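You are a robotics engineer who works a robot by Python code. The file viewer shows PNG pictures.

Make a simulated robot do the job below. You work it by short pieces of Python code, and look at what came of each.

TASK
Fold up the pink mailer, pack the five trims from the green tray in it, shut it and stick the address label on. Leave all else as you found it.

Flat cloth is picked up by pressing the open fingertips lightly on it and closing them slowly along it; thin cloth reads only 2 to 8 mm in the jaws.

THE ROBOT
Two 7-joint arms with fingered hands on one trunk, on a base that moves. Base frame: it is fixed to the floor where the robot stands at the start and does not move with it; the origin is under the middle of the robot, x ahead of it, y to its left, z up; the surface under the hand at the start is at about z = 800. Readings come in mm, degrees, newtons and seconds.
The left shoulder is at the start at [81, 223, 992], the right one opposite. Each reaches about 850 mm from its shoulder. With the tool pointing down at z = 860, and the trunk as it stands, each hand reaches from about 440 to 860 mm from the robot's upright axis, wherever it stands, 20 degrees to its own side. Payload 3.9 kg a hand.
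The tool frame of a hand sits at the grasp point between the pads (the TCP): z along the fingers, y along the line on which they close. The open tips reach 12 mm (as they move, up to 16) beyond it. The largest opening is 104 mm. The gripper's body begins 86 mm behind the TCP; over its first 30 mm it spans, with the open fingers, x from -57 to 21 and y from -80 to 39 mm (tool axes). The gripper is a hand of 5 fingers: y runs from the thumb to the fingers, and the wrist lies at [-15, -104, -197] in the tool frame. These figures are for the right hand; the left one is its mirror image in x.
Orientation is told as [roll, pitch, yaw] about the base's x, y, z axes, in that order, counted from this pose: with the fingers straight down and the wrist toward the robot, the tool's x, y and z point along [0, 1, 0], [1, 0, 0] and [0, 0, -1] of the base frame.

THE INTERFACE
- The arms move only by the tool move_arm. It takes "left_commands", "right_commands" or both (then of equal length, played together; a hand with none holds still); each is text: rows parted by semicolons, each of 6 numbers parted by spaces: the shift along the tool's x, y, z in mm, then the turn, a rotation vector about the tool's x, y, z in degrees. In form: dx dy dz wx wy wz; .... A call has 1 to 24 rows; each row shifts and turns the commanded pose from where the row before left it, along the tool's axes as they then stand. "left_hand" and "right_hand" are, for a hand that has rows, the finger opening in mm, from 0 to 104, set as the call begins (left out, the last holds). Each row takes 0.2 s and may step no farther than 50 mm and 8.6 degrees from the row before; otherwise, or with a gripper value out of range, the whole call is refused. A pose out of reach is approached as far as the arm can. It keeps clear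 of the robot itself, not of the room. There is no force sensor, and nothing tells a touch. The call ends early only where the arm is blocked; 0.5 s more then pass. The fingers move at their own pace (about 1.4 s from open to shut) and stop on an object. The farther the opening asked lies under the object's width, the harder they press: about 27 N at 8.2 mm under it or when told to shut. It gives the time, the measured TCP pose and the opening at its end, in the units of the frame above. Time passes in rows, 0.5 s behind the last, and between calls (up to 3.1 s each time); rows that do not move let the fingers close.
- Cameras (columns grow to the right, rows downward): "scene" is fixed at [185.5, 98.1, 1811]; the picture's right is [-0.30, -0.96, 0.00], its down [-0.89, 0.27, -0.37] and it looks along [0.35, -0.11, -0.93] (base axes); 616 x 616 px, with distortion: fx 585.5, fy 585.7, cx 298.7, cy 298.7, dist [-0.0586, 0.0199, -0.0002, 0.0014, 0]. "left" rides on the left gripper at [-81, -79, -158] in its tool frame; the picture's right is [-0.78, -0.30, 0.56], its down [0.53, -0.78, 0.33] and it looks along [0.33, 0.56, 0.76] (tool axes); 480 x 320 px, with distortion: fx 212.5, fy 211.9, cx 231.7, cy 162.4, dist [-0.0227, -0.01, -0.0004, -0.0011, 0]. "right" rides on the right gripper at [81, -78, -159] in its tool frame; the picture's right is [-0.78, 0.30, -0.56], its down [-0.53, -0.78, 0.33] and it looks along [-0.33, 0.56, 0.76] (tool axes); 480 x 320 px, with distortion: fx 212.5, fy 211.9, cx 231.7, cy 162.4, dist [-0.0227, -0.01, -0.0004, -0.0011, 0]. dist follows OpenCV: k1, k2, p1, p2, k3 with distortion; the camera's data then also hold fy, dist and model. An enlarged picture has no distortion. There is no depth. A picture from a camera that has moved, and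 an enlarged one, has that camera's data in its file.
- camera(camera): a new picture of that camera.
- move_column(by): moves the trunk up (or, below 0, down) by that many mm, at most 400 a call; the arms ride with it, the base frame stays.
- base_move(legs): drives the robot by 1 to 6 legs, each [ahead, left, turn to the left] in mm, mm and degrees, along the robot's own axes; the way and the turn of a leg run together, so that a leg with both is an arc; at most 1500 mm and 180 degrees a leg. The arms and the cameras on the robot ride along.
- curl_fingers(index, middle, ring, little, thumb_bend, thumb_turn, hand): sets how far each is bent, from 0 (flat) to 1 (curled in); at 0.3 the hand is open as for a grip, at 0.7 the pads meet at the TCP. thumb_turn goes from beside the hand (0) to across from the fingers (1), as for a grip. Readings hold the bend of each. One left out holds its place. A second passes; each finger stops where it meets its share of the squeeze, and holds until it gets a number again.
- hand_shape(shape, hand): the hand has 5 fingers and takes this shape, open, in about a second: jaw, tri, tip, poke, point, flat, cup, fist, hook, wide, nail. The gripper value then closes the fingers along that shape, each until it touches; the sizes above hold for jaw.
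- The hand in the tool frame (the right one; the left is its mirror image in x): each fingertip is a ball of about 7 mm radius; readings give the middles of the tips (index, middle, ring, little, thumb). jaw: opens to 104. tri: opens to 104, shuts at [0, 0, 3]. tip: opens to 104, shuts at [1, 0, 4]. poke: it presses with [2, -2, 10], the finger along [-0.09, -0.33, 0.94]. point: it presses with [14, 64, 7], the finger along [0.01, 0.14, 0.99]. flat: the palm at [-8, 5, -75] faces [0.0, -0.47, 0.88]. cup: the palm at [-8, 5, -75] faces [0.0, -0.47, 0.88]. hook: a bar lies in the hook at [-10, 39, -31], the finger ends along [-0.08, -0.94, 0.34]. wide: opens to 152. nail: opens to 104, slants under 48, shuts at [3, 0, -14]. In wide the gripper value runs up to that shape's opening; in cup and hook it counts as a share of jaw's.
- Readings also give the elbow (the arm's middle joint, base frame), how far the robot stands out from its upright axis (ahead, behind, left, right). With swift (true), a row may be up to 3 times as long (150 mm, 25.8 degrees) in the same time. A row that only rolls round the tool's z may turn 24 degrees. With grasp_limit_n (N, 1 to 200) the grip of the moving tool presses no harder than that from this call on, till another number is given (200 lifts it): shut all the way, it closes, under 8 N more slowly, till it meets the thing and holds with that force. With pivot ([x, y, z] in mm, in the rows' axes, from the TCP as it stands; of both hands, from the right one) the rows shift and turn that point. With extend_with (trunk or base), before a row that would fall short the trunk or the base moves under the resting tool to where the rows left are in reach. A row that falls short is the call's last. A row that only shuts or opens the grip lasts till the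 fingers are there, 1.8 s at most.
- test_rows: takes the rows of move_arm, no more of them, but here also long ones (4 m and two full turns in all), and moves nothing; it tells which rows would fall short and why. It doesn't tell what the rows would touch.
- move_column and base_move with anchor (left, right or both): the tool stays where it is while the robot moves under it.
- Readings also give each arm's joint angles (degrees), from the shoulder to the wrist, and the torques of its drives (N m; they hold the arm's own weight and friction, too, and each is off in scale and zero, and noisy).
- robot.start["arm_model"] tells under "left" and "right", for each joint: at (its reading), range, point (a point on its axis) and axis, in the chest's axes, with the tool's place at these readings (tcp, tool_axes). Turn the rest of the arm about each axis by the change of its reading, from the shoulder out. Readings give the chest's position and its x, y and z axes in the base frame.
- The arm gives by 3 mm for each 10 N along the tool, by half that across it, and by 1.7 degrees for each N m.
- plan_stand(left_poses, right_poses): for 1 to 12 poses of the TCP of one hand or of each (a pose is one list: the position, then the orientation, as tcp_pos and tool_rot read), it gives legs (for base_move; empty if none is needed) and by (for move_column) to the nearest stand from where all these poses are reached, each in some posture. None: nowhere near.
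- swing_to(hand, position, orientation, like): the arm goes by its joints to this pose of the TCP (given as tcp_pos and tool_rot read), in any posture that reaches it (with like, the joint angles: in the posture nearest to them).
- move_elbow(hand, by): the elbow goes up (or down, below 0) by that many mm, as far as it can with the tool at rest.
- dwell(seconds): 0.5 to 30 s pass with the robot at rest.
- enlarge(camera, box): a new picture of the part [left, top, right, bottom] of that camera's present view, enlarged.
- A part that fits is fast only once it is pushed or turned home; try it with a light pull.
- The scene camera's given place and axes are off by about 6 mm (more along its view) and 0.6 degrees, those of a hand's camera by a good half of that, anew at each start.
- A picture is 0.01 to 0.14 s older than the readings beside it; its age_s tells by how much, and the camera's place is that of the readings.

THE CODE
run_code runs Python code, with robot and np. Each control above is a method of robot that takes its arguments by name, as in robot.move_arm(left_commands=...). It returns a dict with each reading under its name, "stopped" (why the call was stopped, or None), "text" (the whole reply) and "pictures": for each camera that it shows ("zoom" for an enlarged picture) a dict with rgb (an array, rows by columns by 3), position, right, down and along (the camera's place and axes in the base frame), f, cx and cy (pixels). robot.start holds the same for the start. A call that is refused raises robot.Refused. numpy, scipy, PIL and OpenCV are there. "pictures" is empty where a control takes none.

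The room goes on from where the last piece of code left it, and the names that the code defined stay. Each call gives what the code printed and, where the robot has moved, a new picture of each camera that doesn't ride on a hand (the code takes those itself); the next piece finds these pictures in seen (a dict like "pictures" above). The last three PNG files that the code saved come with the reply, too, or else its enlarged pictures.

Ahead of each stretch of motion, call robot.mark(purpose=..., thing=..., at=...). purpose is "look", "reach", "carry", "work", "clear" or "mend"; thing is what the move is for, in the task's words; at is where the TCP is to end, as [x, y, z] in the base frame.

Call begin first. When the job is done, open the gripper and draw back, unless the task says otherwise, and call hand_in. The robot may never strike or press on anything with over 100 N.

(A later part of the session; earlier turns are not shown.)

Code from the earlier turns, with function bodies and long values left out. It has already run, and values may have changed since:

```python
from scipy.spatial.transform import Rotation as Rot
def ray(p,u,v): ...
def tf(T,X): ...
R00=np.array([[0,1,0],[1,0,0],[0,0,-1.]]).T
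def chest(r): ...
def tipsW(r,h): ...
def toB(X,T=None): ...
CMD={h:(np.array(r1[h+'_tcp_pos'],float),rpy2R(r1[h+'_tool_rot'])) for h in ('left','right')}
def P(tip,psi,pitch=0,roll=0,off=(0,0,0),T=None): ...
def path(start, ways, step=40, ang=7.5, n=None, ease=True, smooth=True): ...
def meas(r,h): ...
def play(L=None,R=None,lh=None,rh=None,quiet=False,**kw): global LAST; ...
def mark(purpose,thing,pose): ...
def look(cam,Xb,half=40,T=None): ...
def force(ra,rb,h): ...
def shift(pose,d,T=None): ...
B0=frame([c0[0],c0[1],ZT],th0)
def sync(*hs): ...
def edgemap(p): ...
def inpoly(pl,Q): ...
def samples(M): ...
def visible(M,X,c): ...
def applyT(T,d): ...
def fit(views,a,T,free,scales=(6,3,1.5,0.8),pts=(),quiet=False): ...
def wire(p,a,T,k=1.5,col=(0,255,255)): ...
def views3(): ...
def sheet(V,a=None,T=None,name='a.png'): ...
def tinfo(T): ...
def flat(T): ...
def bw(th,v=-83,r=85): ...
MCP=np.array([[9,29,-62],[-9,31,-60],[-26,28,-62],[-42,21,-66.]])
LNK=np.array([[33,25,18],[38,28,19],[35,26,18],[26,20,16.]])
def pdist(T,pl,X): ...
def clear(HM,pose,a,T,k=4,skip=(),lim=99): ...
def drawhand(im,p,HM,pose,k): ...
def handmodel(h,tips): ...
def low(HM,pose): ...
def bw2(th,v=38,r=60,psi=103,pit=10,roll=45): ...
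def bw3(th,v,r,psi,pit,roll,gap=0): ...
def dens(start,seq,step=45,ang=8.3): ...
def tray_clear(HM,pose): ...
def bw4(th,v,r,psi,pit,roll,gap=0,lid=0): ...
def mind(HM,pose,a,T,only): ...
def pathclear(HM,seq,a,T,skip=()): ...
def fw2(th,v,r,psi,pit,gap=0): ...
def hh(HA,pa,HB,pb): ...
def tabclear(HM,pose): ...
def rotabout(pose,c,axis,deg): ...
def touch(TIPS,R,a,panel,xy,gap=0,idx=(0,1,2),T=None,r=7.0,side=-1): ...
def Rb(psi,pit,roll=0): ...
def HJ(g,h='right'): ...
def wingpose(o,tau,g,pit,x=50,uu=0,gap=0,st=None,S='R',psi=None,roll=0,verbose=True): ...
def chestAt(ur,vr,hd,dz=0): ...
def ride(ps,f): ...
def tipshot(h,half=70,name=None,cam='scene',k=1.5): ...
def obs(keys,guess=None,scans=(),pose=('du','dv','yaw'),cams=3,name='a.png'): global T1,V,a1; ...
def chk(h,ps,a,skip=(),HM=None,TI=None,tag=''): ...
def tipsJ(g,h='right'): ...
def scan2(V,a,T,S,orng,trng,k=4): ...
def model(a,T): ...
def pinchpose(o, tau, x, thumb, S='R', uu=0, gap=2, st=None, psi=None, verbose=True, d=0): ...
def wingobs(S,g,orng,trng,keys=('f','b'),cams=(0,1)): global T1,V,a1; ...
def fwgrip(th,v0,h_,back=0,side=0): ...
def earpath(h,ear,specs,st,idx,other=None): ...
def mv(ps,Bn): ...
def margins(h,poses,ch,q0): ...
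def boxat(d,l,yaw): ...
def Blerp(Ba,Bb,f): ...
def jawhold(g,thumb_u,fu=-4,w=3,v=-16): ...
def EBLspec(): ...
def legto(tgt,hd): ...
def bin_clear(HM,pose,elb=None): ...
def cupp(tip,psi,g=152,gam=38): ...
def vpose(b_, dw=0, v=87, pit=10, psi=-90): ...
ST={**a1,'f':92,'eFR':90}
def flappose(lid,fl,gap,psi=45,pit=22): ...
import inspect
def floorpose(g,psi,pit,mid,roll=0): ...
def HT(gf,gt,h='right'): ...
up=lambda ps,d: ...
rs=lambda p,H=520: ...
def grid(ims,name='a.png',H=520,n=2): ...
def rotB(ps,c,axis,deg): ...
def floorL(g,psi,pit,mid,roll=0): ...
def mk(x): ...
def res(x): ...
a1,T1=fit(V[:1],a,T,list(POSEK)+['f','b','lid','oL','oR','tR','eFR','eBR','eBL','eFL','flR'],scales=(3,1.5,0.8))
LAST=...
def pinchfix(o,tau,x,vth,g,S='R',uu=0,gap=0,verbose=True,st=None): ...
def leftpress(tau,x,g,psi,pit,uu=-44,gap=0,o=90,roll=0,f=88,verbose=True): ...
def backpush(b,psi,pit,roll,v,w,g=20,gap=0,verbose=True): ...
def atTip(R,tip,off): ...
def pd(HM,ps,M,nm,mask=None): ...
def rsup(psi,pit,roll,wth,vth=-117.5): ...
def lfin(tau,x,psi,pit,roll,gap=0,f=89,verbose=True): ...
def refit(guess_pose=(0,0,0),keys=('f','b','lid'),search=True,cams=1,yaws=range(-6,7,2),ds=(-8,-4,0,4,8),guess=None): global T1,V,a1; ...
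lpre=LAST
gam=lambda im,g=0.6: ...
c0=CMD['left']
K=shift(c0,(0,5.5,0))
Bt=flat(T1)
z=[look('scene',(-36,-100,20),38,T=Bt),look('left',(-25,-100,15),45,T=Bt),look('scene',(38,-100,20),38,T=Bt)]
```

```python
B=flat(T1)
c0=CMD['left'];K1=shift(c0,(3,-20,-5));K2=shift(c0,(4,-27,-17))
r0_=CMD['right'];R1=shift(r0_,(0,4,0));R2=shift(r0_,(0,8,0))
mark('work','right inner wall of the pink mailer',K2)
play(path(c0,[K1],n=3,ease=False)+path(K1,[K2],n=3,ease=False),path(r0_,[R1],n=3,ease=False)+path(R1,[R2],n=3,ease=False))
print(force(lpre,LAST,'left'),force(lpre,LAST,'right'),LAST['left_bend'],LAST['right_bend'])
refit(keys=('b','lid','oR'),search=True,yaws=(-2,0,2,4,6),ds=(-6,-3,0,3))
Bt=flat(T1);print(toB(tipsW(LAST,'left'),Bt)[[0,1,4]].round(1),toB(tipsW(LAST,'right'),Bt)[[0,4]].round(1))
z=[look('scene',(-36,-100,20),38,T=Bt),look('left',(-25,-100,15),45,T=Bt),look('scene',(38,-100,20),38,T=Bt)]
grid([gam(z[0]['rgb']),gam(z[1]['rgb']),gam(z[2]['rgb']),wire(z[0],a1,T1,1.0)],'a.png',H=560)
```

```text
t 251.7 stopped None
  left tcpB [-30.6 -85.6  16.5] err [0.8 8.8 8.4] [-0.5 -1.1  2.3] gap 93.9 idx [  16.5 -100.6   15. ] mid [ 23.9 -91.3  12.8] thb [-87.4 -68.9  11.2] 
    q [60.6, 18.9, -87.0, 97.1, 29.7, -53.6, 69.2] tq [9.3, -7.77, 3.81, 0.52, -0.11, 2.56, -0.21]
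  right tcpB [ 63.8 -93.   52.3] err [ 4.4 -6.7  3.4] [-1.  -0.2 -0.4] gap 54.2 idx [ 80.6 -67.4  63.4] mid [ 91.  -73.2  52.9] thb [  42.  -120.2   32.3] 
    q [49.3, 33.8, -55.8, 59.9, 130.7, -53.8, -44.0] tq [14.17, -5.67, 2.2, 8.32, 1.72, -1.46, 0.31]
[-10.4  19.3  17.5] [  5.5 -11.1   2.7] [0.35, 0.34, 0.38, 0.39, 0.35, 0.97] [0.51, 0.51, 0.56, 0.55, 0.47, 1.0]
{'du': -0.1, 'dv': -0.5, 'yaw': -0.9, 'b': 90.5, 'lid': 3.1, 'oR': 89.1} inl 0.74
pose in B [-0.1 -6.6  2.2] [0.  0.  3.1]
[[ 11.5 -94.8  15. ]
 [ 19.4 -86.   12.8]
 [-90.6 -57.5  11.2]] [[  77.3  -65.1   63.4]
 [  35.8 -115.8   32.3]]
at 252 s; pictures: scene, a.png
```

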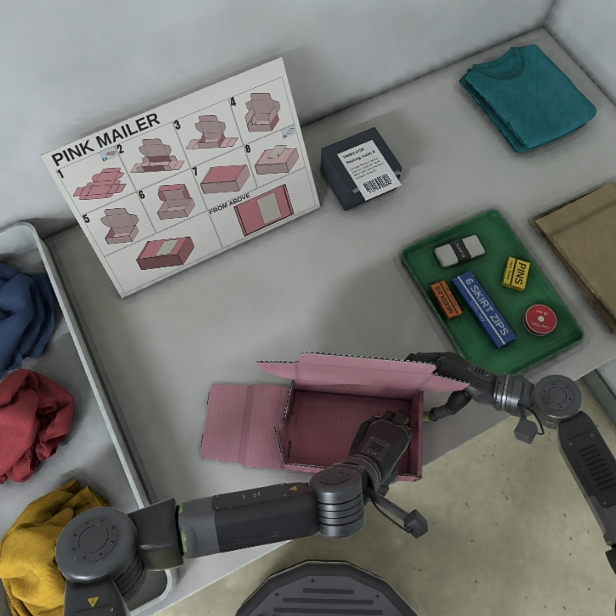

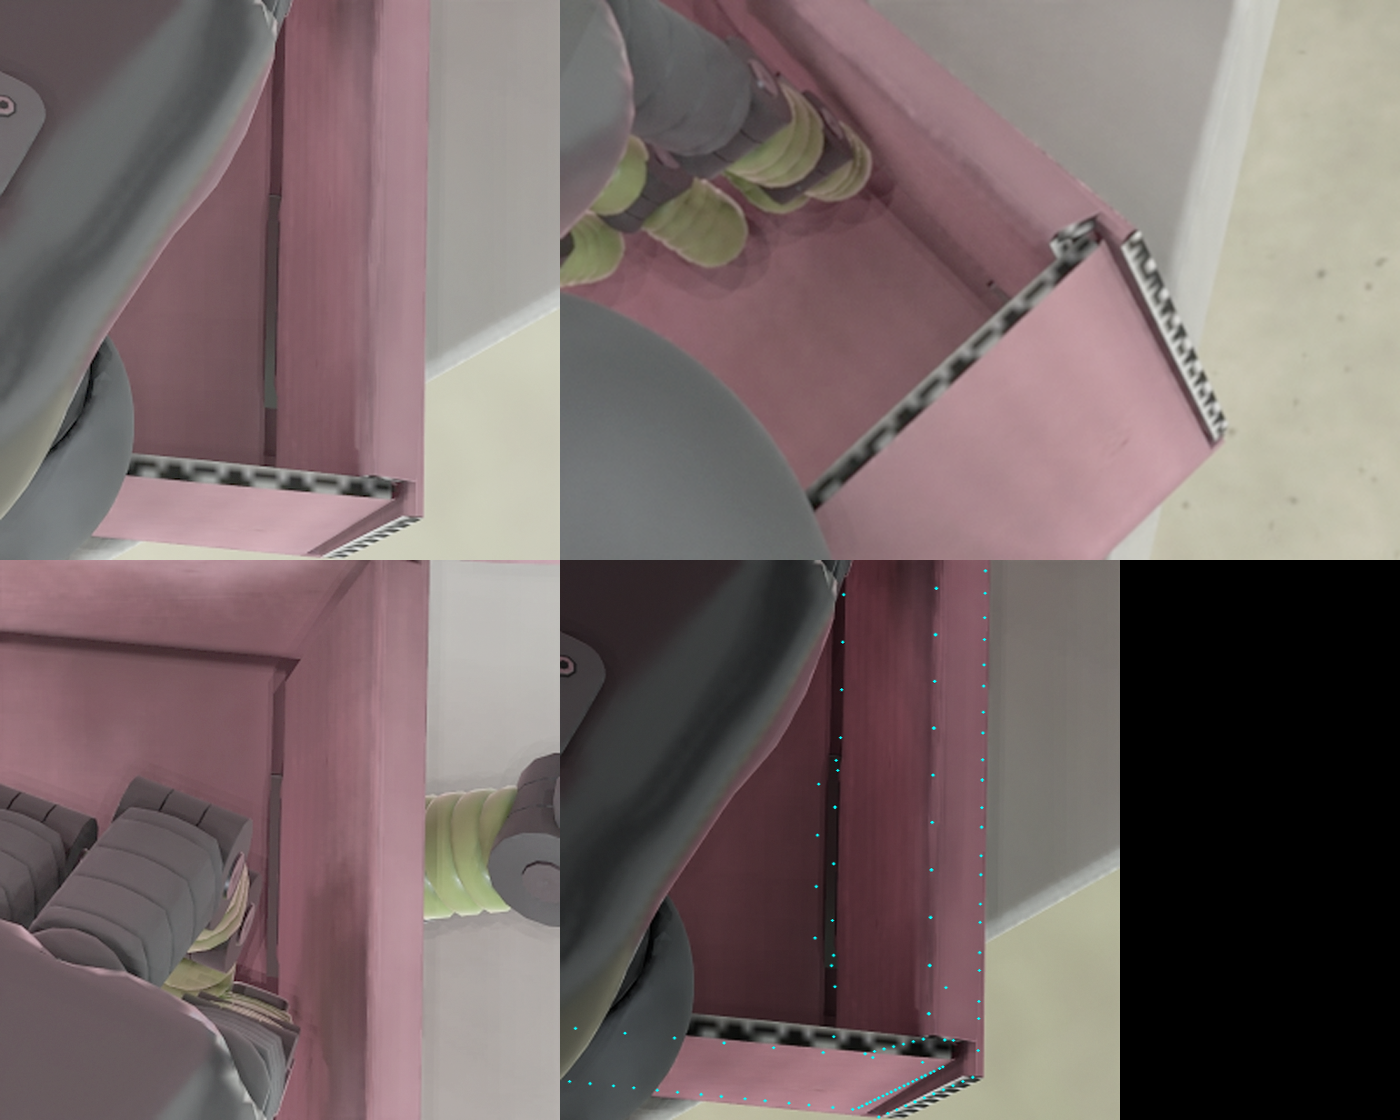

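```python
B=flat(T1)
z1=look('left',(-66,-104,66),14);z2=look('right',(-66,-104,66),16);z3=look('right',(64,-104,66),14);z4=look('left',(-25,-100,3),16)
grid([gam(z['rgb'],0.75) for z in (z1,z2,z3,z4)],'a.png',H=520)
for z in (z1,z2,z3,z4): print(toB(z['position']).round())
```

```text
[-130.  -84.  185.]
[  -4. -222.  185.]
[  -4. -222.  185.]
[-130.  -84.  185.]
at 252 s; pictures: a.png
```

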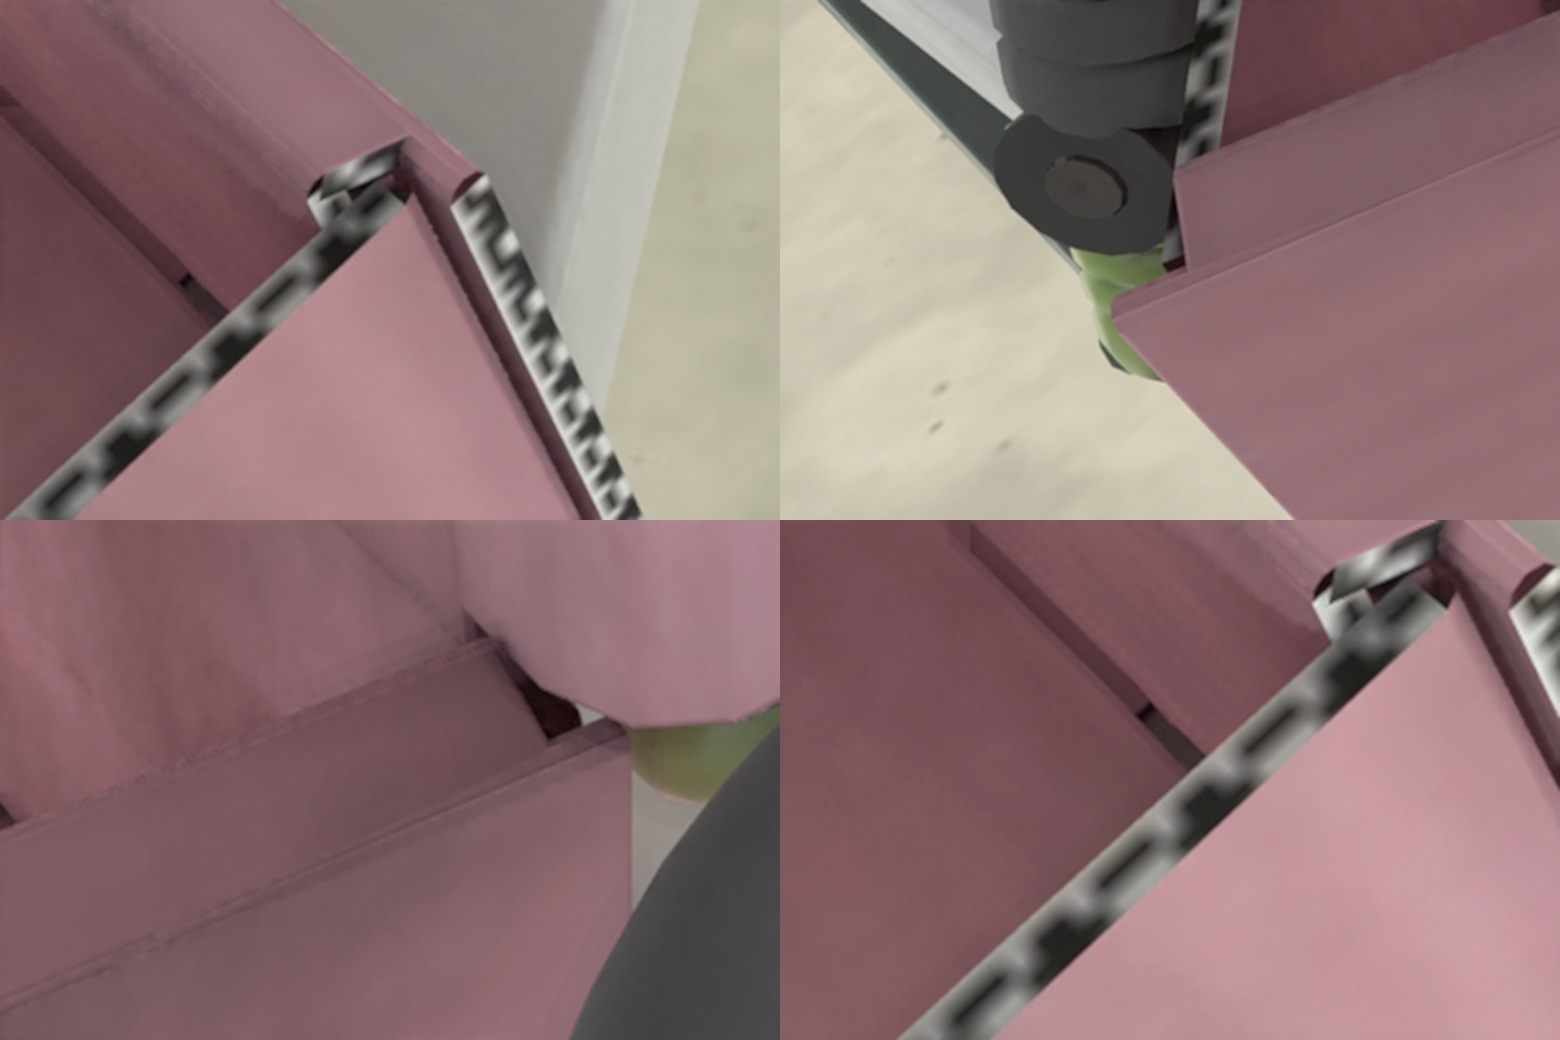

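```python
def spine_tilt(z,pa,pb,u=-66,k=1.0):
    X=[]
    for px in (pa,pb):
        o,d=z['position'],ray(z,np.array(px)/k)
        d=np.array(d).reshape(-1)[-3:];ob=toB(o);db=d@B[:3,:3];X.append(ob+db*(u-ob[0])/db[0])
    D=X[1]-X[0];return np.round(X,1),np.round(D,2),np.degrees(np.arctan2(D[2],D[1]))
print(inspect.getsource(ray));k=520/z1['rgb'].shape[0]
print(spine_tilt(z1,(405,153),(325,187),k=k))
print(spine_tilt(z1,(400,195),(20,515),u=-66.5,k=k))
k=520/z2['rgb'].shape[0];print(spine_tilt(z2,(408,270),(397,170),k=k))
k=520/z3['rgb'].shape[0];print(spine_tilt(z3,(548,222),(492,122),u=66,k=k))
```

```text
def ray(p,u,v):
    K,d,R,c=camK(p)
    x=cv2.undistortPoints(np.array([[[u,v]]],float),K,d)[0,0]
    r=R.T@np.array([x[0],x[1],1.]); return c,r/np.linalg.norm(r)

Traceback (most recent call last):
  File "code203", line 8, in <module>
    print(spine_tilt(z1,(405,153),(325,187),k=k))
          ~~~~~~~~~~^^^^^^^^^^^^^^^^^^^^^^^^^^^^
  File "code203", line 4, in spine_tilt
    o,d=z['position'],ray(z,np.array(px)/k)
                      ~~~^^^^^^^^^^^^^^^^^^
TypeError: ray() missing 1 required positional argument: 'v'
at 252 s; pictures: none, as the robot has not moved
```

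```python
def spine_tilt(z,pa,pb,u=-66,k=1.0):
    X=[]
    for px in (pa,pb):
        o,d=ray(z,px[0]/k,px[1]/k);ob=toB(o);db=d@B[:3,:3];X.append(ob+db*(u-ob[0])/db[0])
    D=X[1]-X[0];return np.round(X,1).tolist(),np.round(D,2),round(np.degrees(np.arctan2(D[2],D[1])),1)
k=520/z1['rgb'].shape[0]
print(spine_tilt(z1,(405,153),(325,187),k=k))
print(spine_tilt(z1,(400,195),(20,515),u=-66.5,k=k))
k=520/z2['rgb'].shape[0];print(spine_tilt(z2,(408,270),(397,170),k=k))
k=520/z3['rgb'].shape[0];print(spine_tilt(z3,(548,222),(492,122),u=66,k=k))
```

```text
([[-66.0, -107.4, 74.6], [-66.0, -102.8, 77.5]], array([0. , 4.7, 2.9]), np.float64(32.2))
([[-66.5, -106.0, 72.6], [-66.5, -80.1, 74.9]], array([ 0. , 25.8,  2.3]), np.float64(5.1))
([[-66.0, -105.3, 65.7], [-66.0, -98.9, 68.8]], array([0. , 6.4, 3.1]), np.float64(26.1))
([[66.0, -115.5, 76.7], [66.0, -110.4, 79.6]], array([0. , 5.1, 2.9]), np.float64(29.8))
at 252 s; pictures: none, as the robot has not moved
```

```python
seen_=set()
for k_,v_ in list(globals().items()):
    if isinstance(v_,dict) and 'left_bend' in v_:
        for h in ('left','right'):
            b_=v_[h+'_bend'];t_=np.array(v_[h+'_fingertips'][4])*np.array([1 if h=='right' else -1,1,1]);key=(round(b_[4],1),round(b_[5],1),v_[h+'_shape'])
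            if key not in seen_: seen_.add(key);print(k_,h,v_[h+'_shape'],b_[4:],t_)
print(MCP,LNK)
print(Rot.from_matrix(B[:3,:3].T@meas(LAST,'left')[1]@R00.T).as_euler('ZXY',degrees=True),LAST['left_fingertips'])
print(np.degrees(np.arctan2(B[1,0],B[0,0])),'edge',[toB(tf(B0,[-153,v,0])).round().tolist() for v in (0,-100,-200)],'tray',[toB(tf(B0,[u,v,0])).round().tolist() for u,v in ((-92,-277),(211,-277))])
```

```text
LAST left jaw [0.35, 0.97] [  0.7 -59.5   1.4]
LAST right wide [0.47, 1.0] [ -8.4 -39.3   2.1]
r3 right nail [0.5, 1.0] [  2.6 -22.9 -14.8]
r8 left flat [0.34, 0.2] [ 45.9  54.1 -45.2]
r9 left flat [0.7, 0.0] [ 41.4  57.4 -47.2]
r9 right flat [0.32, 0.0] [ 40.4  56.5 -47.2]
r0 right fingers [0.85, 0.22] [ 57.1  26.  -42.9]
rw0 right wide [0.0, 1.0] [  0.5 -82.9 -14.4]
ra right wide [0.43, 0.99] [ -0.1 -43.4   3. ]
r_un right fingers [0.75, 1.0] [ 4.  -1.2 -0.5]
rpre left jaw [0.62, 1.0] [ -0.3 -20.1   3.4]
lpre left jaw [0.2, 0.97] [ -0.4 -56.    2.8]
[[  9.  29. -62.]
 [ -9.  31. -60.]
 [-26.  28. -62.]
 [-42.  21. -66.]] [[33. 25. 18.]
 [38. 28. 19.]
 [35. 26. 18.]
 [26. 20. 16.]]
[-21.6 -14.6  -4.1] [[1.1, 49.2, 4.8], [12.4, 53.3, 4.5], [26.8, 49.5, 0.9], [42.7, 50.1, -15.1], [-0.7, -59.5, 1.4]]
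-22.369729663024394 edge [[-101.0, -25.0, 0.0], [-48.0, -110.0, 0.0], [4.0, -195.0, 0.0]] tray [[97.0, -229.0, 0.0], [354.0, -69.0, 0.0]]
at 252 s; pictures: none, as the robot has not moved
```

```python
ST.update(tR=180,dR=-27,oR=89.5,f=91,b=90.5,lid=3)
tL=np.array(LAST['left_fingertips']);tL[0]=[-2.5,49.2,4.6];tA=tL.copy();tB_=tL.copy();tB_[4]=[0,-26,3.5]
HA=handmodel('left',tA);HB=handmodel('left',tB_);nA=np.array(HA[2]);nB=np.array(HB[2]);Mx=model(ST,B)
HRm=handmodel('right',LAST['right_fingertips']);pr=meas(LAST,'right')
def lpose(psi,pit,roll,ui,wi,vi=-94.3): return P([ui,vi,wi],psi,pit,roll,off=tL[0])
def rep(ps,H_,t_):
    n_=np.array(H_[2]);th=np.array([n in('th2','th3','thenar') for n in n_]);tip=n_=='idx3';tip[np.where(tip)[0][:-2]]=False
    print(toB(ps[0]+t_[[0,1,4]]@ps[1].T).round().astype(int).tolist(),'thumb: f %.1f spine %.1f'%(pd(H_,ps,Mx,'f',th).min(),pd(H_,ps,Mx,'sR',th).min()),'| hand: iR %.1f b %.1f lid %.1f flR %.1f'%(pd(H_,ps,Mx,'iR',~tip&~th).min(),pd(H_,ps,Mx,'b').min(),min(pd(H_,ps,Mx,'lid').min(),pd(H_,ps,Mx,'tuck').min()),pd(H_,ps,Mx,'flR').min()),'hh',hh(H_,ps,HRm,pr)[0],'m',margins('left',[ps],chest(LAST),LAST['left_joint angles']))
for a_ in ((10,-30,-6,20,44),(12,-30,-8,20,44),(8,-28,-3,22,46),(14,-33,-8,18,41)): print(a_,end=' ');rep(lpose(*a_),HB,tB_)
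print()
for a_ in ((-21,2,-14,11,22),(-19,-8,-13,9,34),(-15,-17,-11,9,44),(-6,-25,-9,13,50),(4,-30,-7,18,51),(10,-30,-6,20,51)): print(a_,end=' ');rep(lpose(*a_),HA,tA)
```

```text
(10, -30, -6, 20, 44) [[20, -94, 44], [21, -79, 40], [-45, -99, 82]] thumb: f 18.8 spine 2.5 | hand: iR 1.7 b 9.6 lid 8.9 flR 17.1 hh 15.2 m [23]
(12, -30, -8, 20, 44) [[20, -94, 44], [21, -79, 40], [-45, -100, 82]] thumb: f 18.6 spine 1.9 | hand: iR 2.3 b 10.5 lid 9.9 flR 18.0 hh 15.5 m [24]
(8, -28, -3, 22, 46) [[22, -94, 46], [24, -79, 43], [-44, -99, 82]] thumb: f 19.6 spine 2.5 | hand: iR 0.7 b 9.1 lid 6.8 flR 15.3 hh 15.5 m [21]
(14, -33, -8, 18, 41) [[18, -94, 41], [18, -79, 37], [-45, -101, 82]] thumb: f 18.9 spine 1.9 | hand: iR 2.6 b 11.4 lid 11.5 flR 19.0 hh 15.3 m [24]

(-21, 2, -14, 11, 22) [[11, -94, 22], [20, -82, 19], [-90, -54, 21]] thumb: f -8.4 spine 38.0 | hand: iR 0.7 b 28.8 lid 29.6 flR 34.8 hh 15.8 m [41]
(-19, -8, -13, 9, 34) [[9, -94, 34], [18, -82, 30], [-90, -54, 51]] thumb: f 2.4 spine 39.9 | hand: iR -0.5 b 24.8 lid 24.6 flR 28.7 hh 18.5 m [38]
(-15, -17, -11, 9, 44) [[9, -94, 44], [17, -81, 40], [-88, -60, 78]] thumb: f 13.8 spine 39.1 | hand: iR -1.3 b 21.8 lid 19.8 flR 23.6 hh 21.8 m [34]
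(-6, -25, -9, 13, 50) [[13, -94, 50], [18, -80, 46], [-83, -75, 98]] thumb: f 24.9 spine 33.6 | hand: iR -0.6 b 16.8 lid 13.2 flR 19.2 hh 22.2 m [28]
(4, -30, -7, 18, 51) [[18, -94, 51], [21, -80, 47], [-75, -92, 107]] thumb: f 31.5 spine 29.8 | hand: iR 1.0 b 12.0 lid 8.4 flR 18.0 hh 18.7 m [24]
(10, -30, -6, 20, 51) [[20, -94, 51], [21, -79, 47], [-72, -103, 108]] thumb: f 31.3 spine 27.9 | hand: iR 1.8 b 12.2 lid 8.5 flR 16.7 hh 18.2 m [23]
at 252 s; pictures: none, as the robot has not moved
```

```python
W=[(-21,2,-16,11,22),(-19,-8,-17,9,33),(-14,-17,-16,9,42),(-3,-26,-14,13,47),(8,-32,-11,17,48),(16,-34,-9,18,47)]
K=[lpose(*w_,vi=-95) for w_ in W]
for k_ in K: rep(k_,HA,tA)
rep(K[-1],HB,tB_)
Ls=path(CMD['left'],K,step=16,ang=6);r0_=CMD['right']
mark('reach','top of the right inner wall',K[-1])
play(Ls,path(r0_,[shift(r0_,(0,-5,0))],n=2))
print(force(lpre,LAST,'right'),LAST['left_bend'],LAST['right_bend'],LAST['left_fingertips'])
refit(keys=('b','lid','oR'),search=True,yaws=(-4,-2,0,2,4),ds=(-6,-3,0,3,6))
Bt=flat(T1);print(toB(tipsW(LAST,'left'),Bt)[[0,1,4]].round(1),toB(tipsW(LAST,'right'),Bt)[[0,4]].round(1))
```

```text
[[11, -95, 22], [20, -83, 18], [-90, -55, 21]] thumb: f -9.1 spine 39.0 | hand: iR 0.4 b 28.4 lid 29.3 flR 34.8 hh 15.6 m [42]
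[[9, -95, 33], [17, -83, 28], [-90, -53, 50]] thumb: f 0.7 spine 41.8 | hand: iR -0.1 b 24.0 lid 24.0 flR 28.9 hh 17.9 m [40]
[[9, -95, 42], [16, -82, 37], [-88, -59, 75]] thumb: f 11.8 spine 39.4 | hand: iR -0.6 b 20.4 lid 19.6 flR 24.7 hh 20.6 m [36]
[[13, -95, 47], [17, -81, 42], [-82, -76, 96]] thumb: f 22.7 spine 31.2 | hand: iR 0.4 b 15.0 lid 13.6 flR 21.7 hh 20.2 m [31]
[[17, -95, 48], [19, -80, 43], [-74, -94, 107]] thumb: f 30.8 spine 28.5 | hand: iR 1.4 b 11.4 lid 10.4 flR 19.4 hh 16.9 m [26]
[[18, -95, 47], [17, -80, 42], [-70, -108, 109]] thumb: f 32.9 spine 29.6 | hand: iR 2.4 b 12.3 lid 11.7 flR 18.8 hh 17.0 m [24]
[[18, -95, 47], [17, -80, 42], [-44, -103, 89]] thumb: f 23.5 spine 8.7 | hand: iR 2.4 b 12.3 lid 11.7 flR 18.8 hh 17.0 m [24]
t 254.4 stopped None
  left tcpB [-20.1 -96.4  74.1] err [ 0.7  2.1 -3.4] [ 0.7 -0.1  0.4] gap 97.0 idx [ 27.  -93.1  41.2] mid [ 21.5 -77.5  38.4] thb [ -67.3 -106.1  103.8] 
    q [74.2, 1.9, -81.2, 70.1, 69.3, -82.6, 79.4] tq [19.74, -3.58, 7.73, 1.32, -0.21, 1.45, -0.05]
  right tcpB [ 58.1 -91.3  48.8] err [ 3.1 -3.5 -0.1] [-0.4 -0.3 -0.3] gap 60.8 idx [ 80.4 -63.1  62.1] mid [ 89.4 -70.   50.7] thb [  29.6 -113.9   33.6] 
    q [48.5, 34.0, -55.4, 60.5, 131.0, -53.8, -44.5] tq [16.43, 0.07, 4.75, 6.35, 1.51, -0.63, 0.22]
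[ 1.7 -2.7 -0.1] [0.31, 0.32, 0.32, 0.35, 0.34, 0.98] [0.47, 0.48, 0.48, 0.47, 0.46, 0.99] [[-5.3, 57.2, 2.4], [11.4, 56.7, 3.2], [28.0, 57.2, 0.4], [41.8, 52.6, -17.2], [-0.3, -56.6, 2.0]]
{'du': -5.6, 'dv': -1.7, 'yaw': 4.1, 'b': 69.7, 'lid': 34.0, 'oR': 162.2} inl 0.47
pose in B [-8.5 -2.1  2.2] [0.  0.  8.1]
[[ 22.4 -95.1  41.2]
 [ 19.1 -78.9  38.4]
 [-72.8 -94.7 103.8]] [[  79.4  -73.    62.1]
 [  22.  -116.1   33.6]]
at 254 s; pictures: scene, a.png
```

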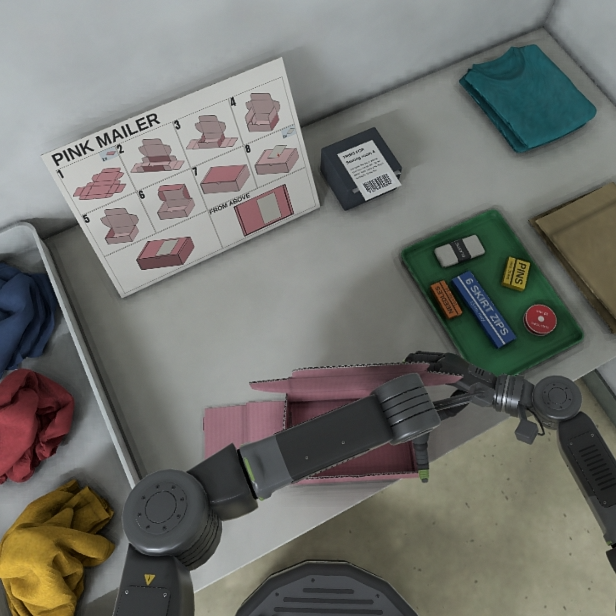

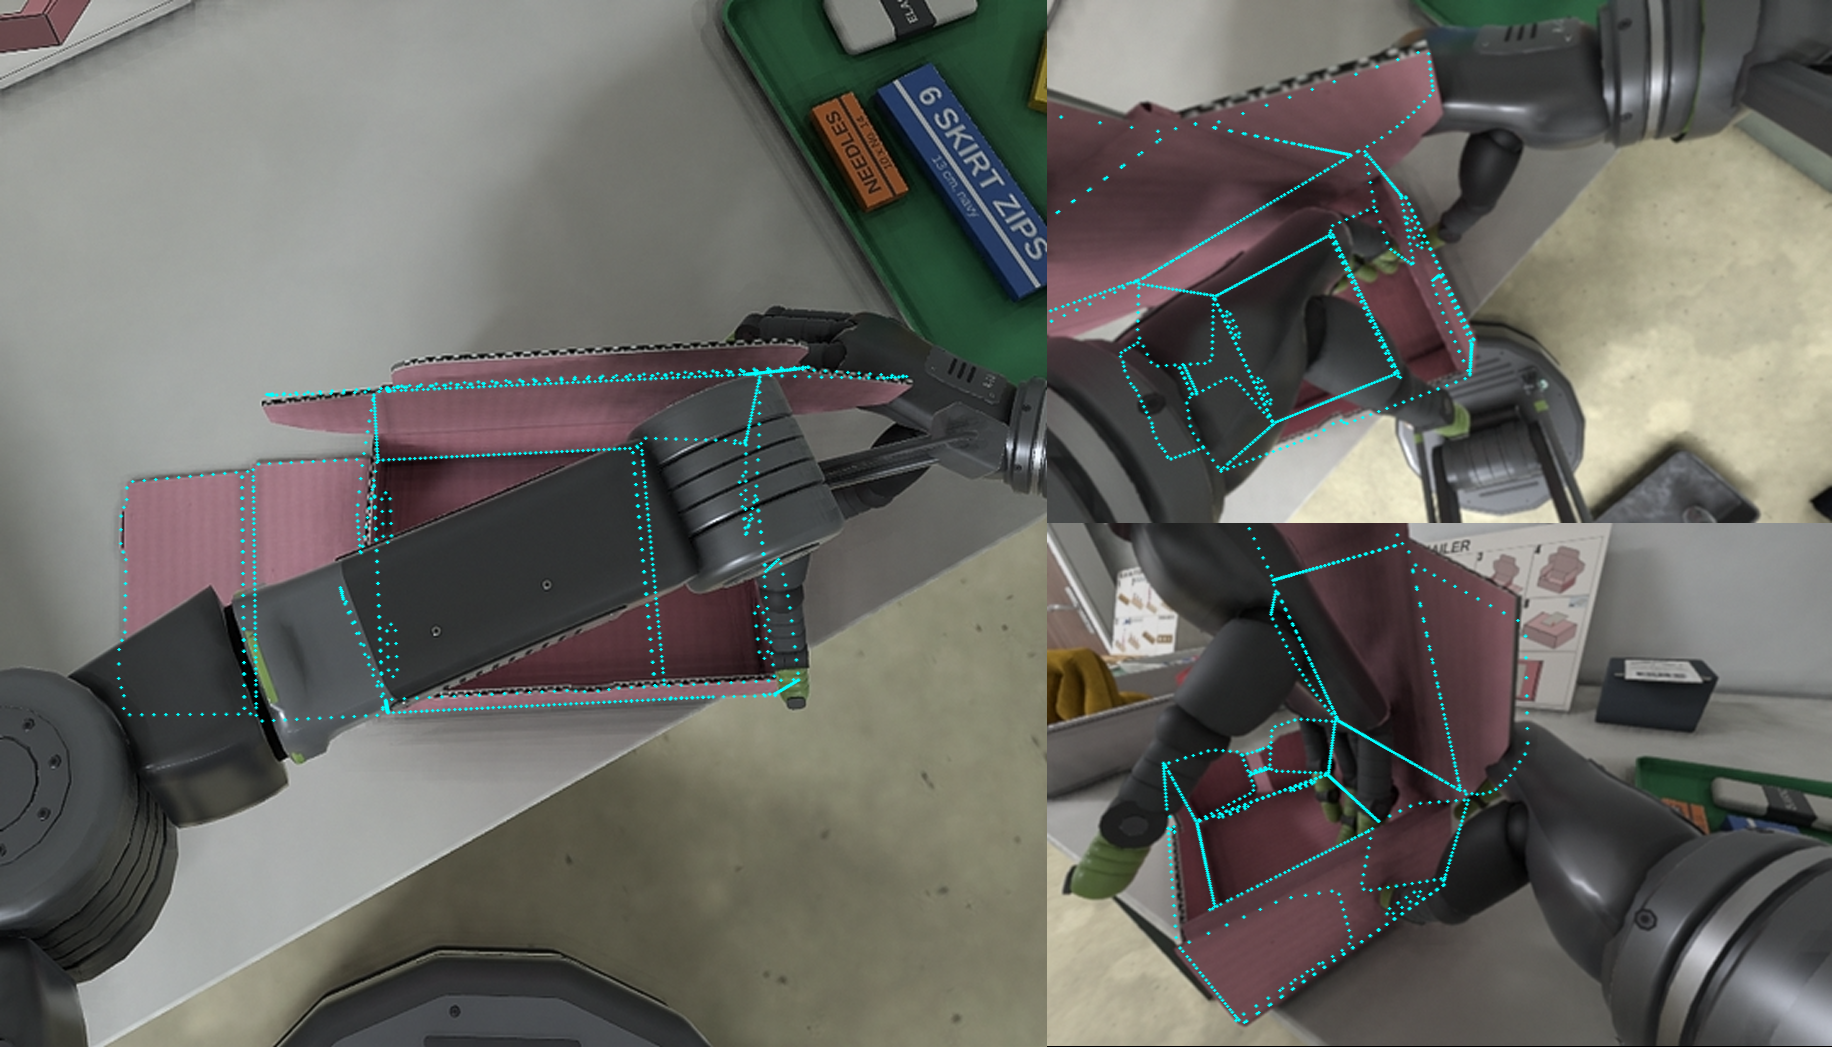

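```python
B=flat(T1)
refit(keys=('lid',),search=False)
B=flat(T1);print(toB(tipsW(LAST,'left')).round(1),toB(tipsW(LAST,'right'))[[0,4]].round(1))
z=[look('left',(-30,-100,25),55),look('right',(-10,-104,62),70),look('scene',(-50,-100,50),40)]
grid([wire(z[0],a1,T1,1.6),wire(z[1],a1,T1,1.6),gam(z[0]['rgb']),gam(z[2]['rgb'])],'b.png',H=520)
print(np.degrees(np.arctan2(B[1,0],B[0,0])),'edge',[toB(tf(B0,[-153,v,0])).round().tolist() for v in (0,-100,-200)])
print(Rot.from_matrix(B[:3,:3].T@meas(LAST,'left')[1]@R00.T).as_euler('ZXY',degrees=True))
```

```text
{'du': -0.1, 'dv': 0.2, 'yaw': 0.1, 'lid': 4.0} inl 0.41
pose in B [-0.1  0.2  2.2] [0.  0.  0.1]
[[ 22.3 -95.3  41.2]
 [ 19.1 -79.1  38.4]
 [ 18.6 -62.3  38.1]
 [ 22.3 -45.5  53.1]
 [-72.9 -94.7 103.8]] [[  79.3  -73.3   62.1]
 [  21.9 -116.3   33.6]]
-14.1258876701422 edge [[-95.0, -10.0, 0.0], [-55.0, -101.0, 0.0], [-15.0, -193.0, 0.0]]
[ 8.2 -8.3 34. ]
at 254 s; pictures: a.png, b.png
```

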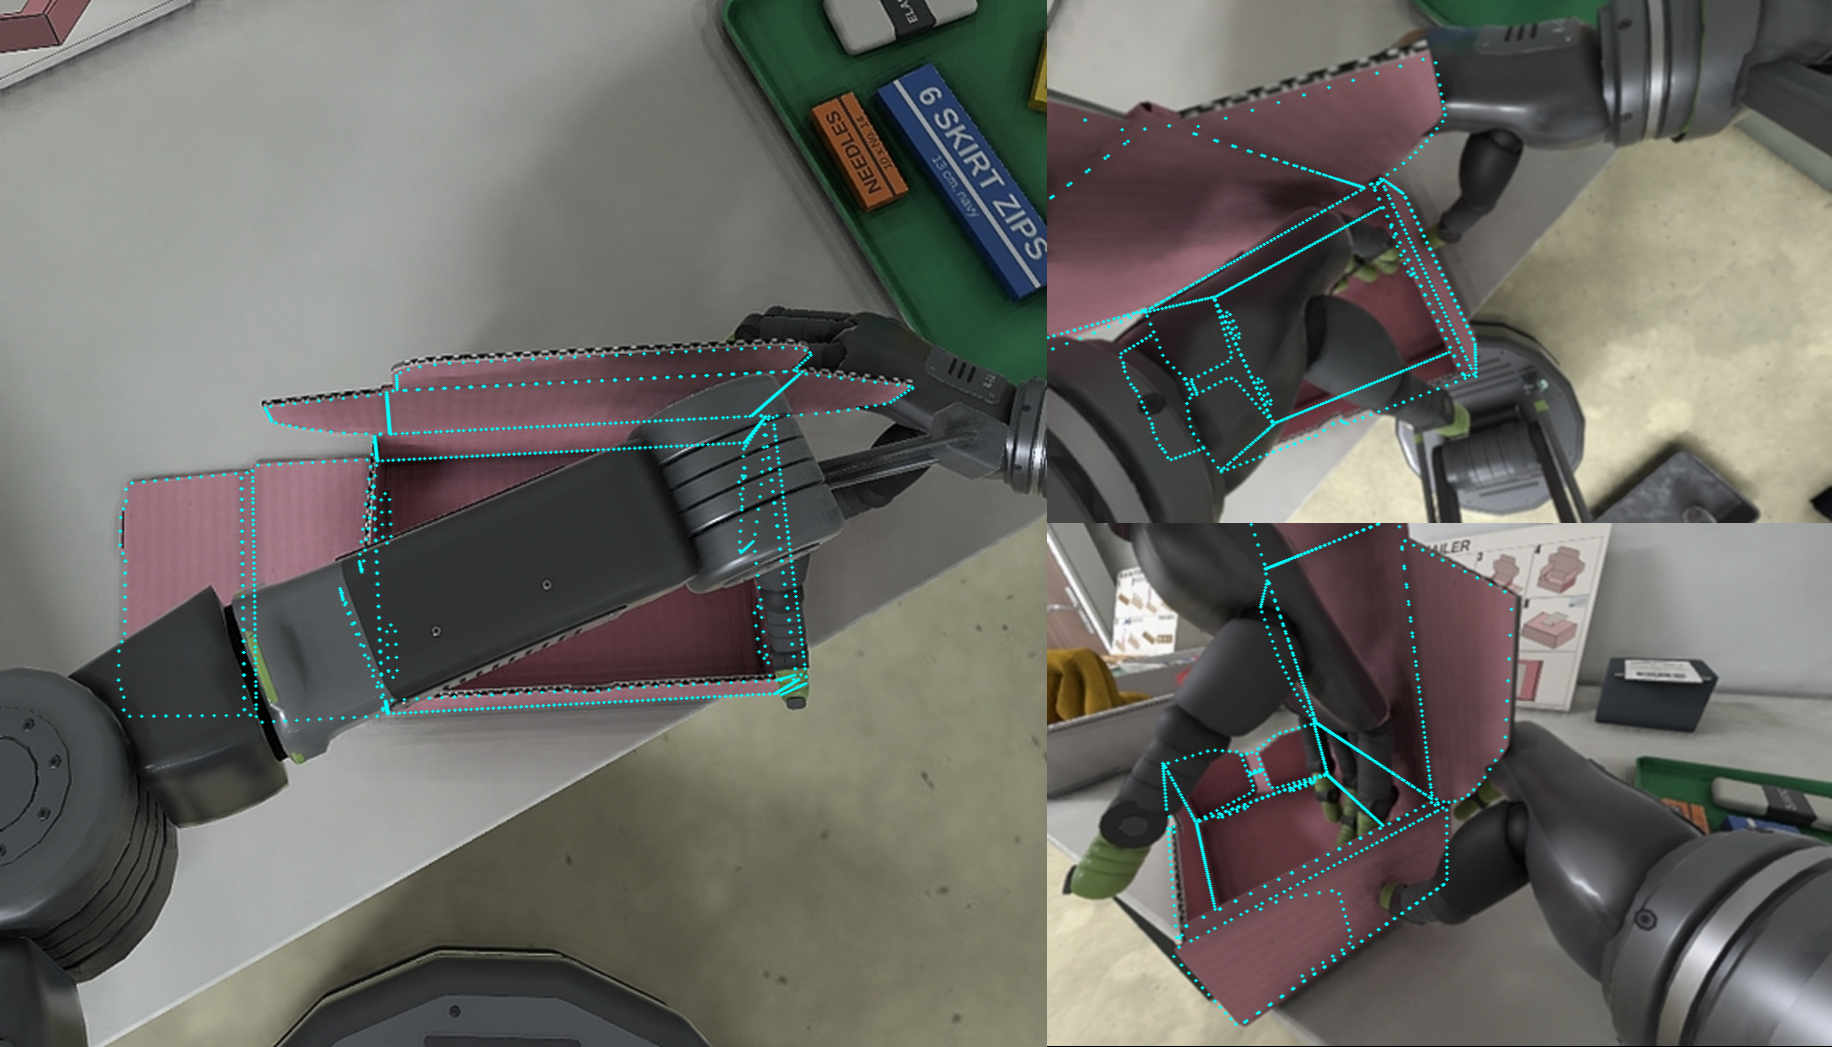

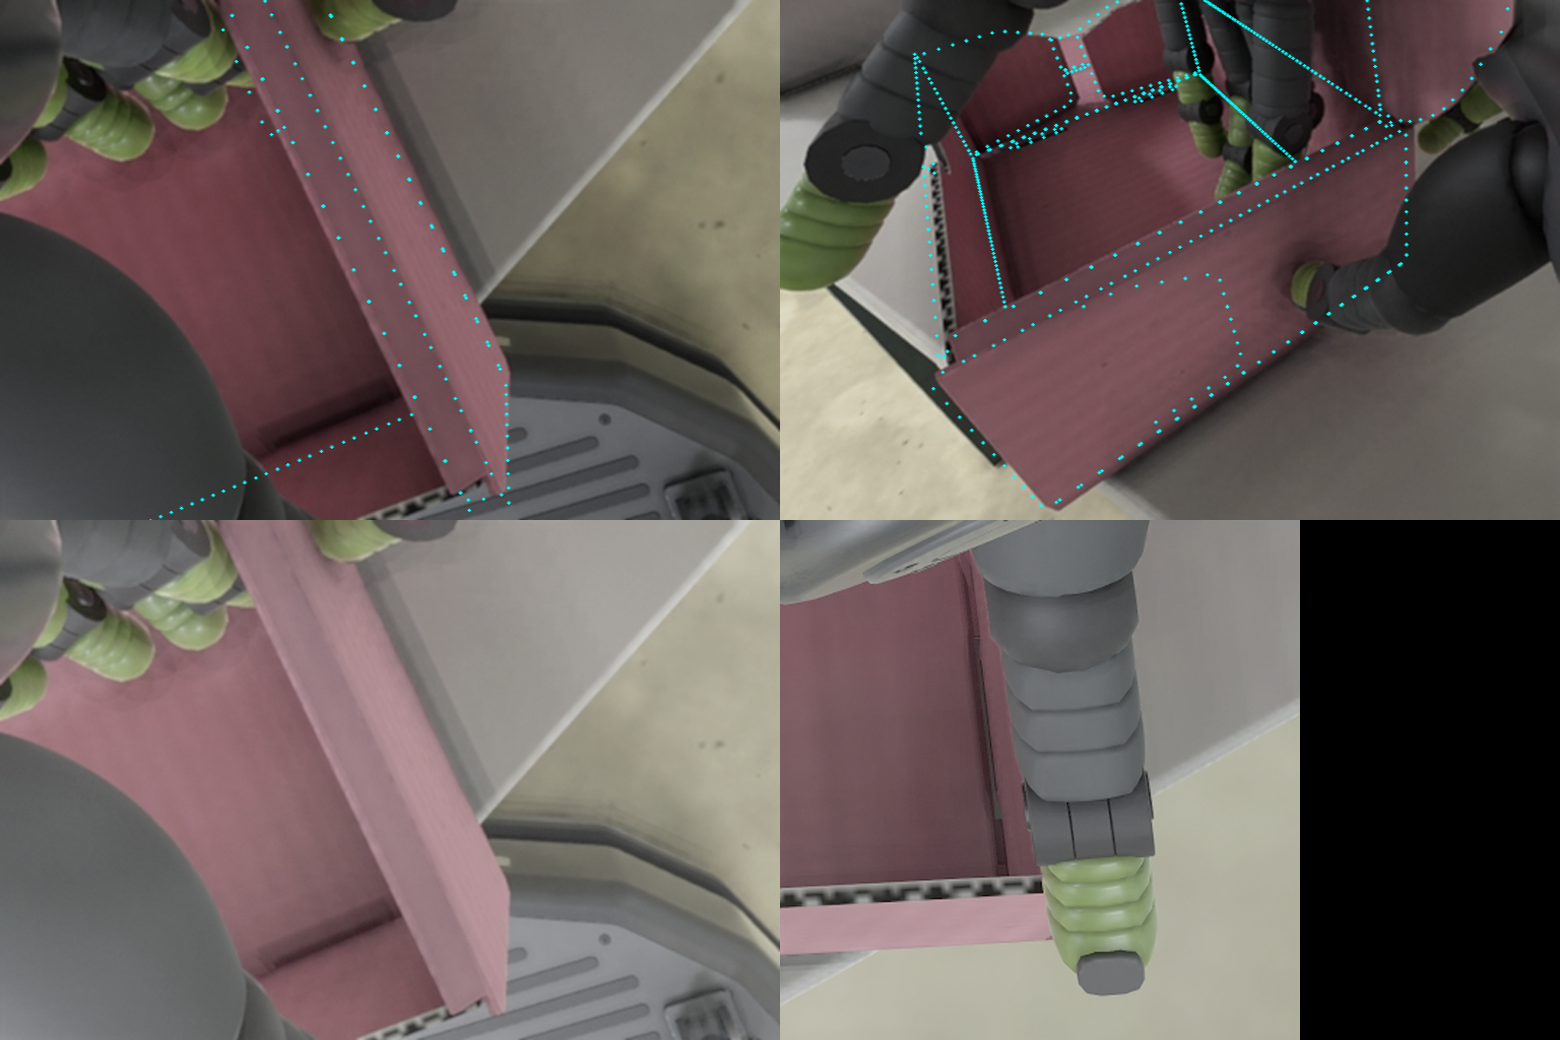

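```python
ti=toB(tipsW(LAST,'left'))[0]
K=shift(rotB(CMD['left'],ti,(0,0,1),9),(0,0,1))
mark('reach','top of the right inner wall',K)
play(L=path(CMD['left'],[K],n=3))
LAST=robot.curl_fingers(hand='left',thumb_bend=0.6)
print(LAST['left_bend'],LAST['left_fingertips'])
refit(keys=('lid',),search=True,yaws=(-2,0,2,4),ds=(-3,0,3))
B=flat(T1);print(toB(tipsW(LAST,'left')).round(1),toB(tipsW(LAST,'right'))[[0,4]].round(1))
z=[look('left',(-40,-100,70),45),look('right',(-40,-104,70),45),look('scene',(-45,-100,70),40)]
grid([gam(p_['rgb']) for p_ in z],'a.png',H=520)
```

```text
t 255.6 stopped None
  left tcpB [-24.6 -99.2  75.7] err [ 0.9  2.1 -2.8] [0.8 0.4 0.8] gap 97.0 idx [ 20.8 -96.6  43.4] mid [ 16.4 -79.6  39.8] thb [ -71.4 -109.8  105.8] 
    q [74.6, 1.6, -82.0, 71.1, 68.7, -83.0, 90.2] tq [19.49, -3.54, 7.86, 1.34, -0.03, 1.62, -0.13]
[0.31, 0.32, 0.32, 0.35, 0.48, 0.98] [[-6.5, 56.9, 3.1], [11.4, 56.7, 3.2], [28.0, 57.2, 0.4], [42.2, 52.5, -17.8], [-5.3, -22.4, 3.4]]
{'du': -0.5, 'dv': 1.5, 'yaw': -0.5, 'lid': 4.8} inl 0.48
pose in B [2.5 1.5 2.2] [ 0.   0.  -0.5]
[[  20.4  -97.6   42.4]
 [  14.6  -80.9   39.9]
 [  11.3  -64.4   39.5]
 [  12.3  -46.6   55. ]
 [ -44.3 -110.9   86.3]] [[  77.   -72.7   63.7]
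 [  22.2 -114.5   35.3]]
at 257 s; pictures: scene, a.png
```

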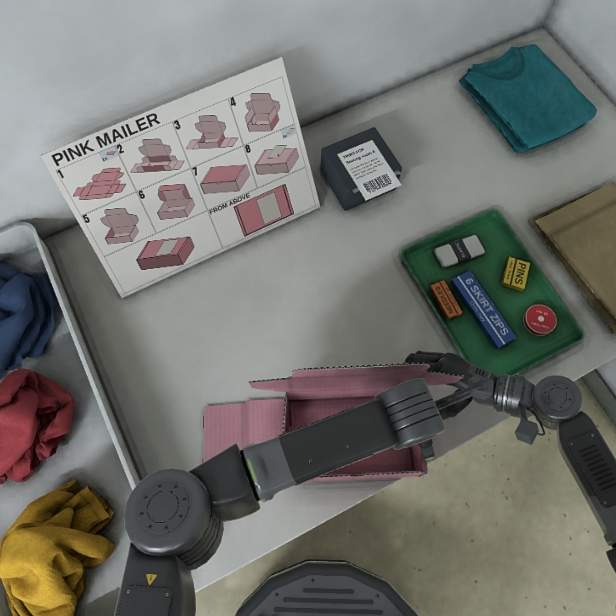

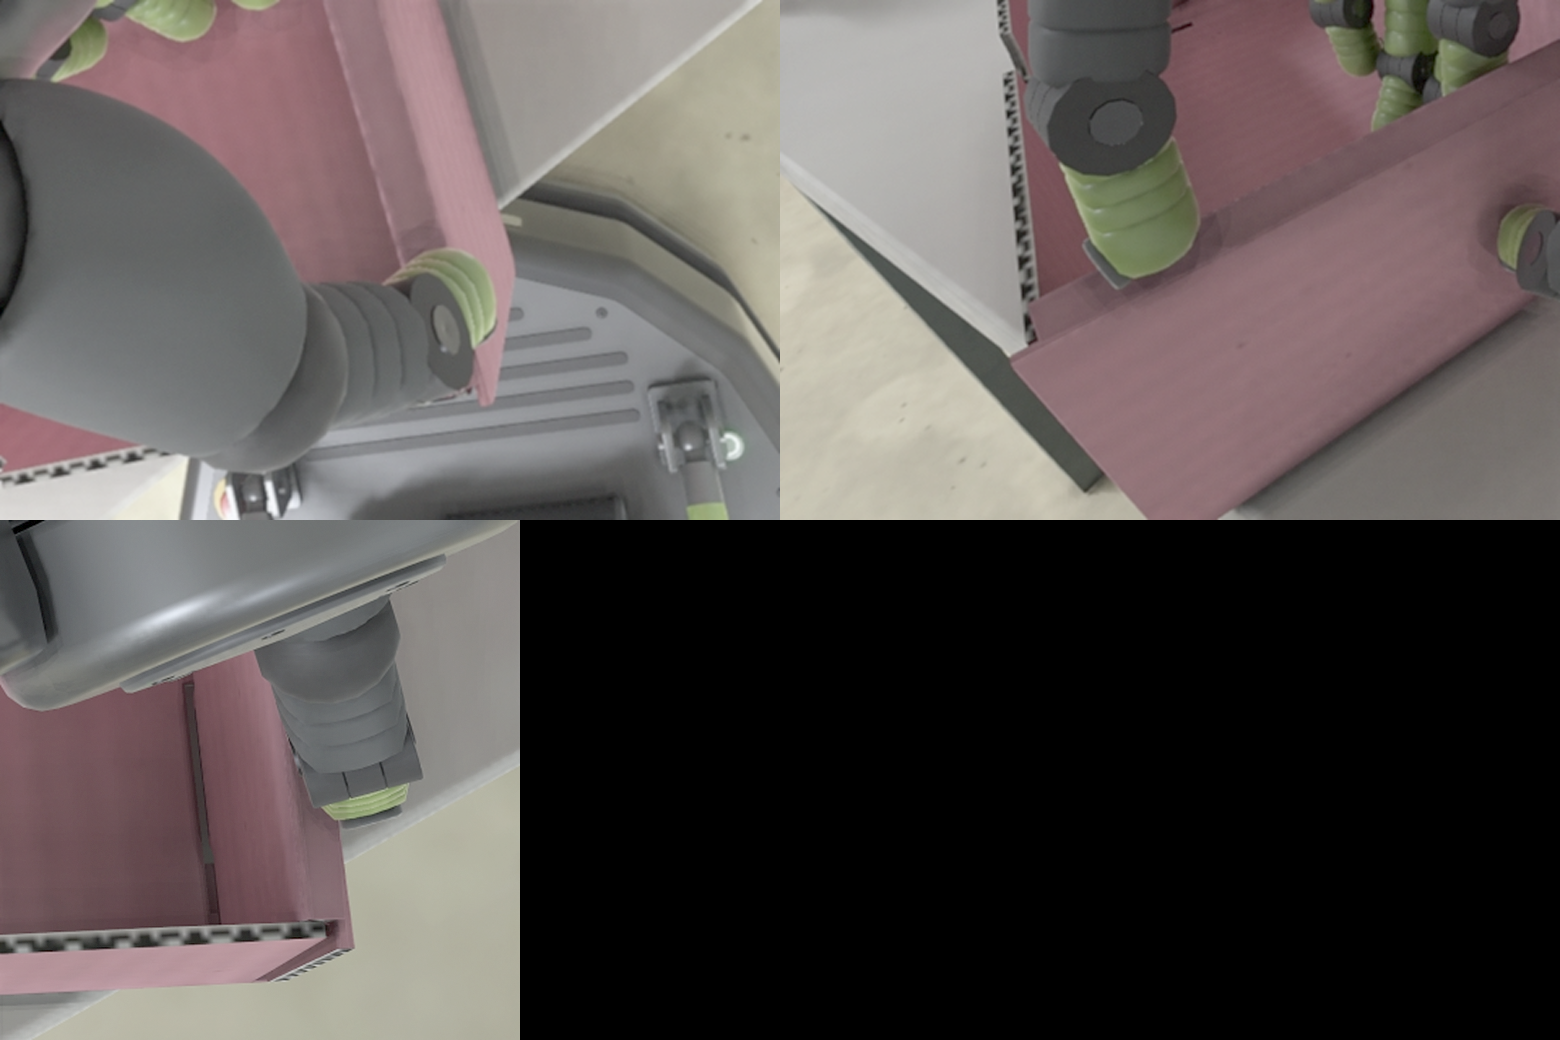

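```python
ti=toB(tipsW(LAST,'left'))[0]
K=rotB(CMD['left'],ti,(0,0,1),-5)
play(L=path(CMD['left'],[K],n=2));print(LAST['left_bend'],LAST['left_fingertips'])
print(toB(tipsW(LAST,'left')).round(1),toB(tipsW(LAST,'right'))[[0,4]].round(1))
z=[look('left',(-40,-100,70),45),look('right',(-40,-104,70),45),look('scene',(-45,-100,70),40),look('right',(25,-104,70),45)]
grid([gam(p_['rgb']) for p_ in z],'a.png',H=520)
```

```text
t 257.7 stopped None
  left tcpB [-27.3 -95.4  75.6] err [ 0.1  3.5 -2.9] [0.9 0.3 0.6] gap 64.4 idx [ 21.  -95.6  40.8] mid [ 15.2 -79.1  39.7] thb [ -46.3 -103.7   86.1] 
    q [74.7, 2.0, -81.9, 70.6, 69.6, -82.7, 84.3] tq [19.02, -2.97, 7.97, 1.9, 0.07, 1.4, -0.11]
[0.3, 0.32, 0.32, 0.34, 0.48, 0.98] [[-6.0, 59.1, 3.3], [11.4, 56.7, 3.2], [28.0, 57.2, 0.4], [42.2, 52.5, -17.8], [-5.3, -22.4, 3.4]]
[[  21.   -95.6   40.8]
 [  15.2  -79.1   39.7]
 [  13.4  -62.3   39.4]
 [  15.9  -44.8   54.9]
 [ -46.3 -103.7   86.1]] [[  75.7  -73.4   63.2]
 [  22.1 -114.3   35.2]]
at 258 s; pictures: scene, a.png
```

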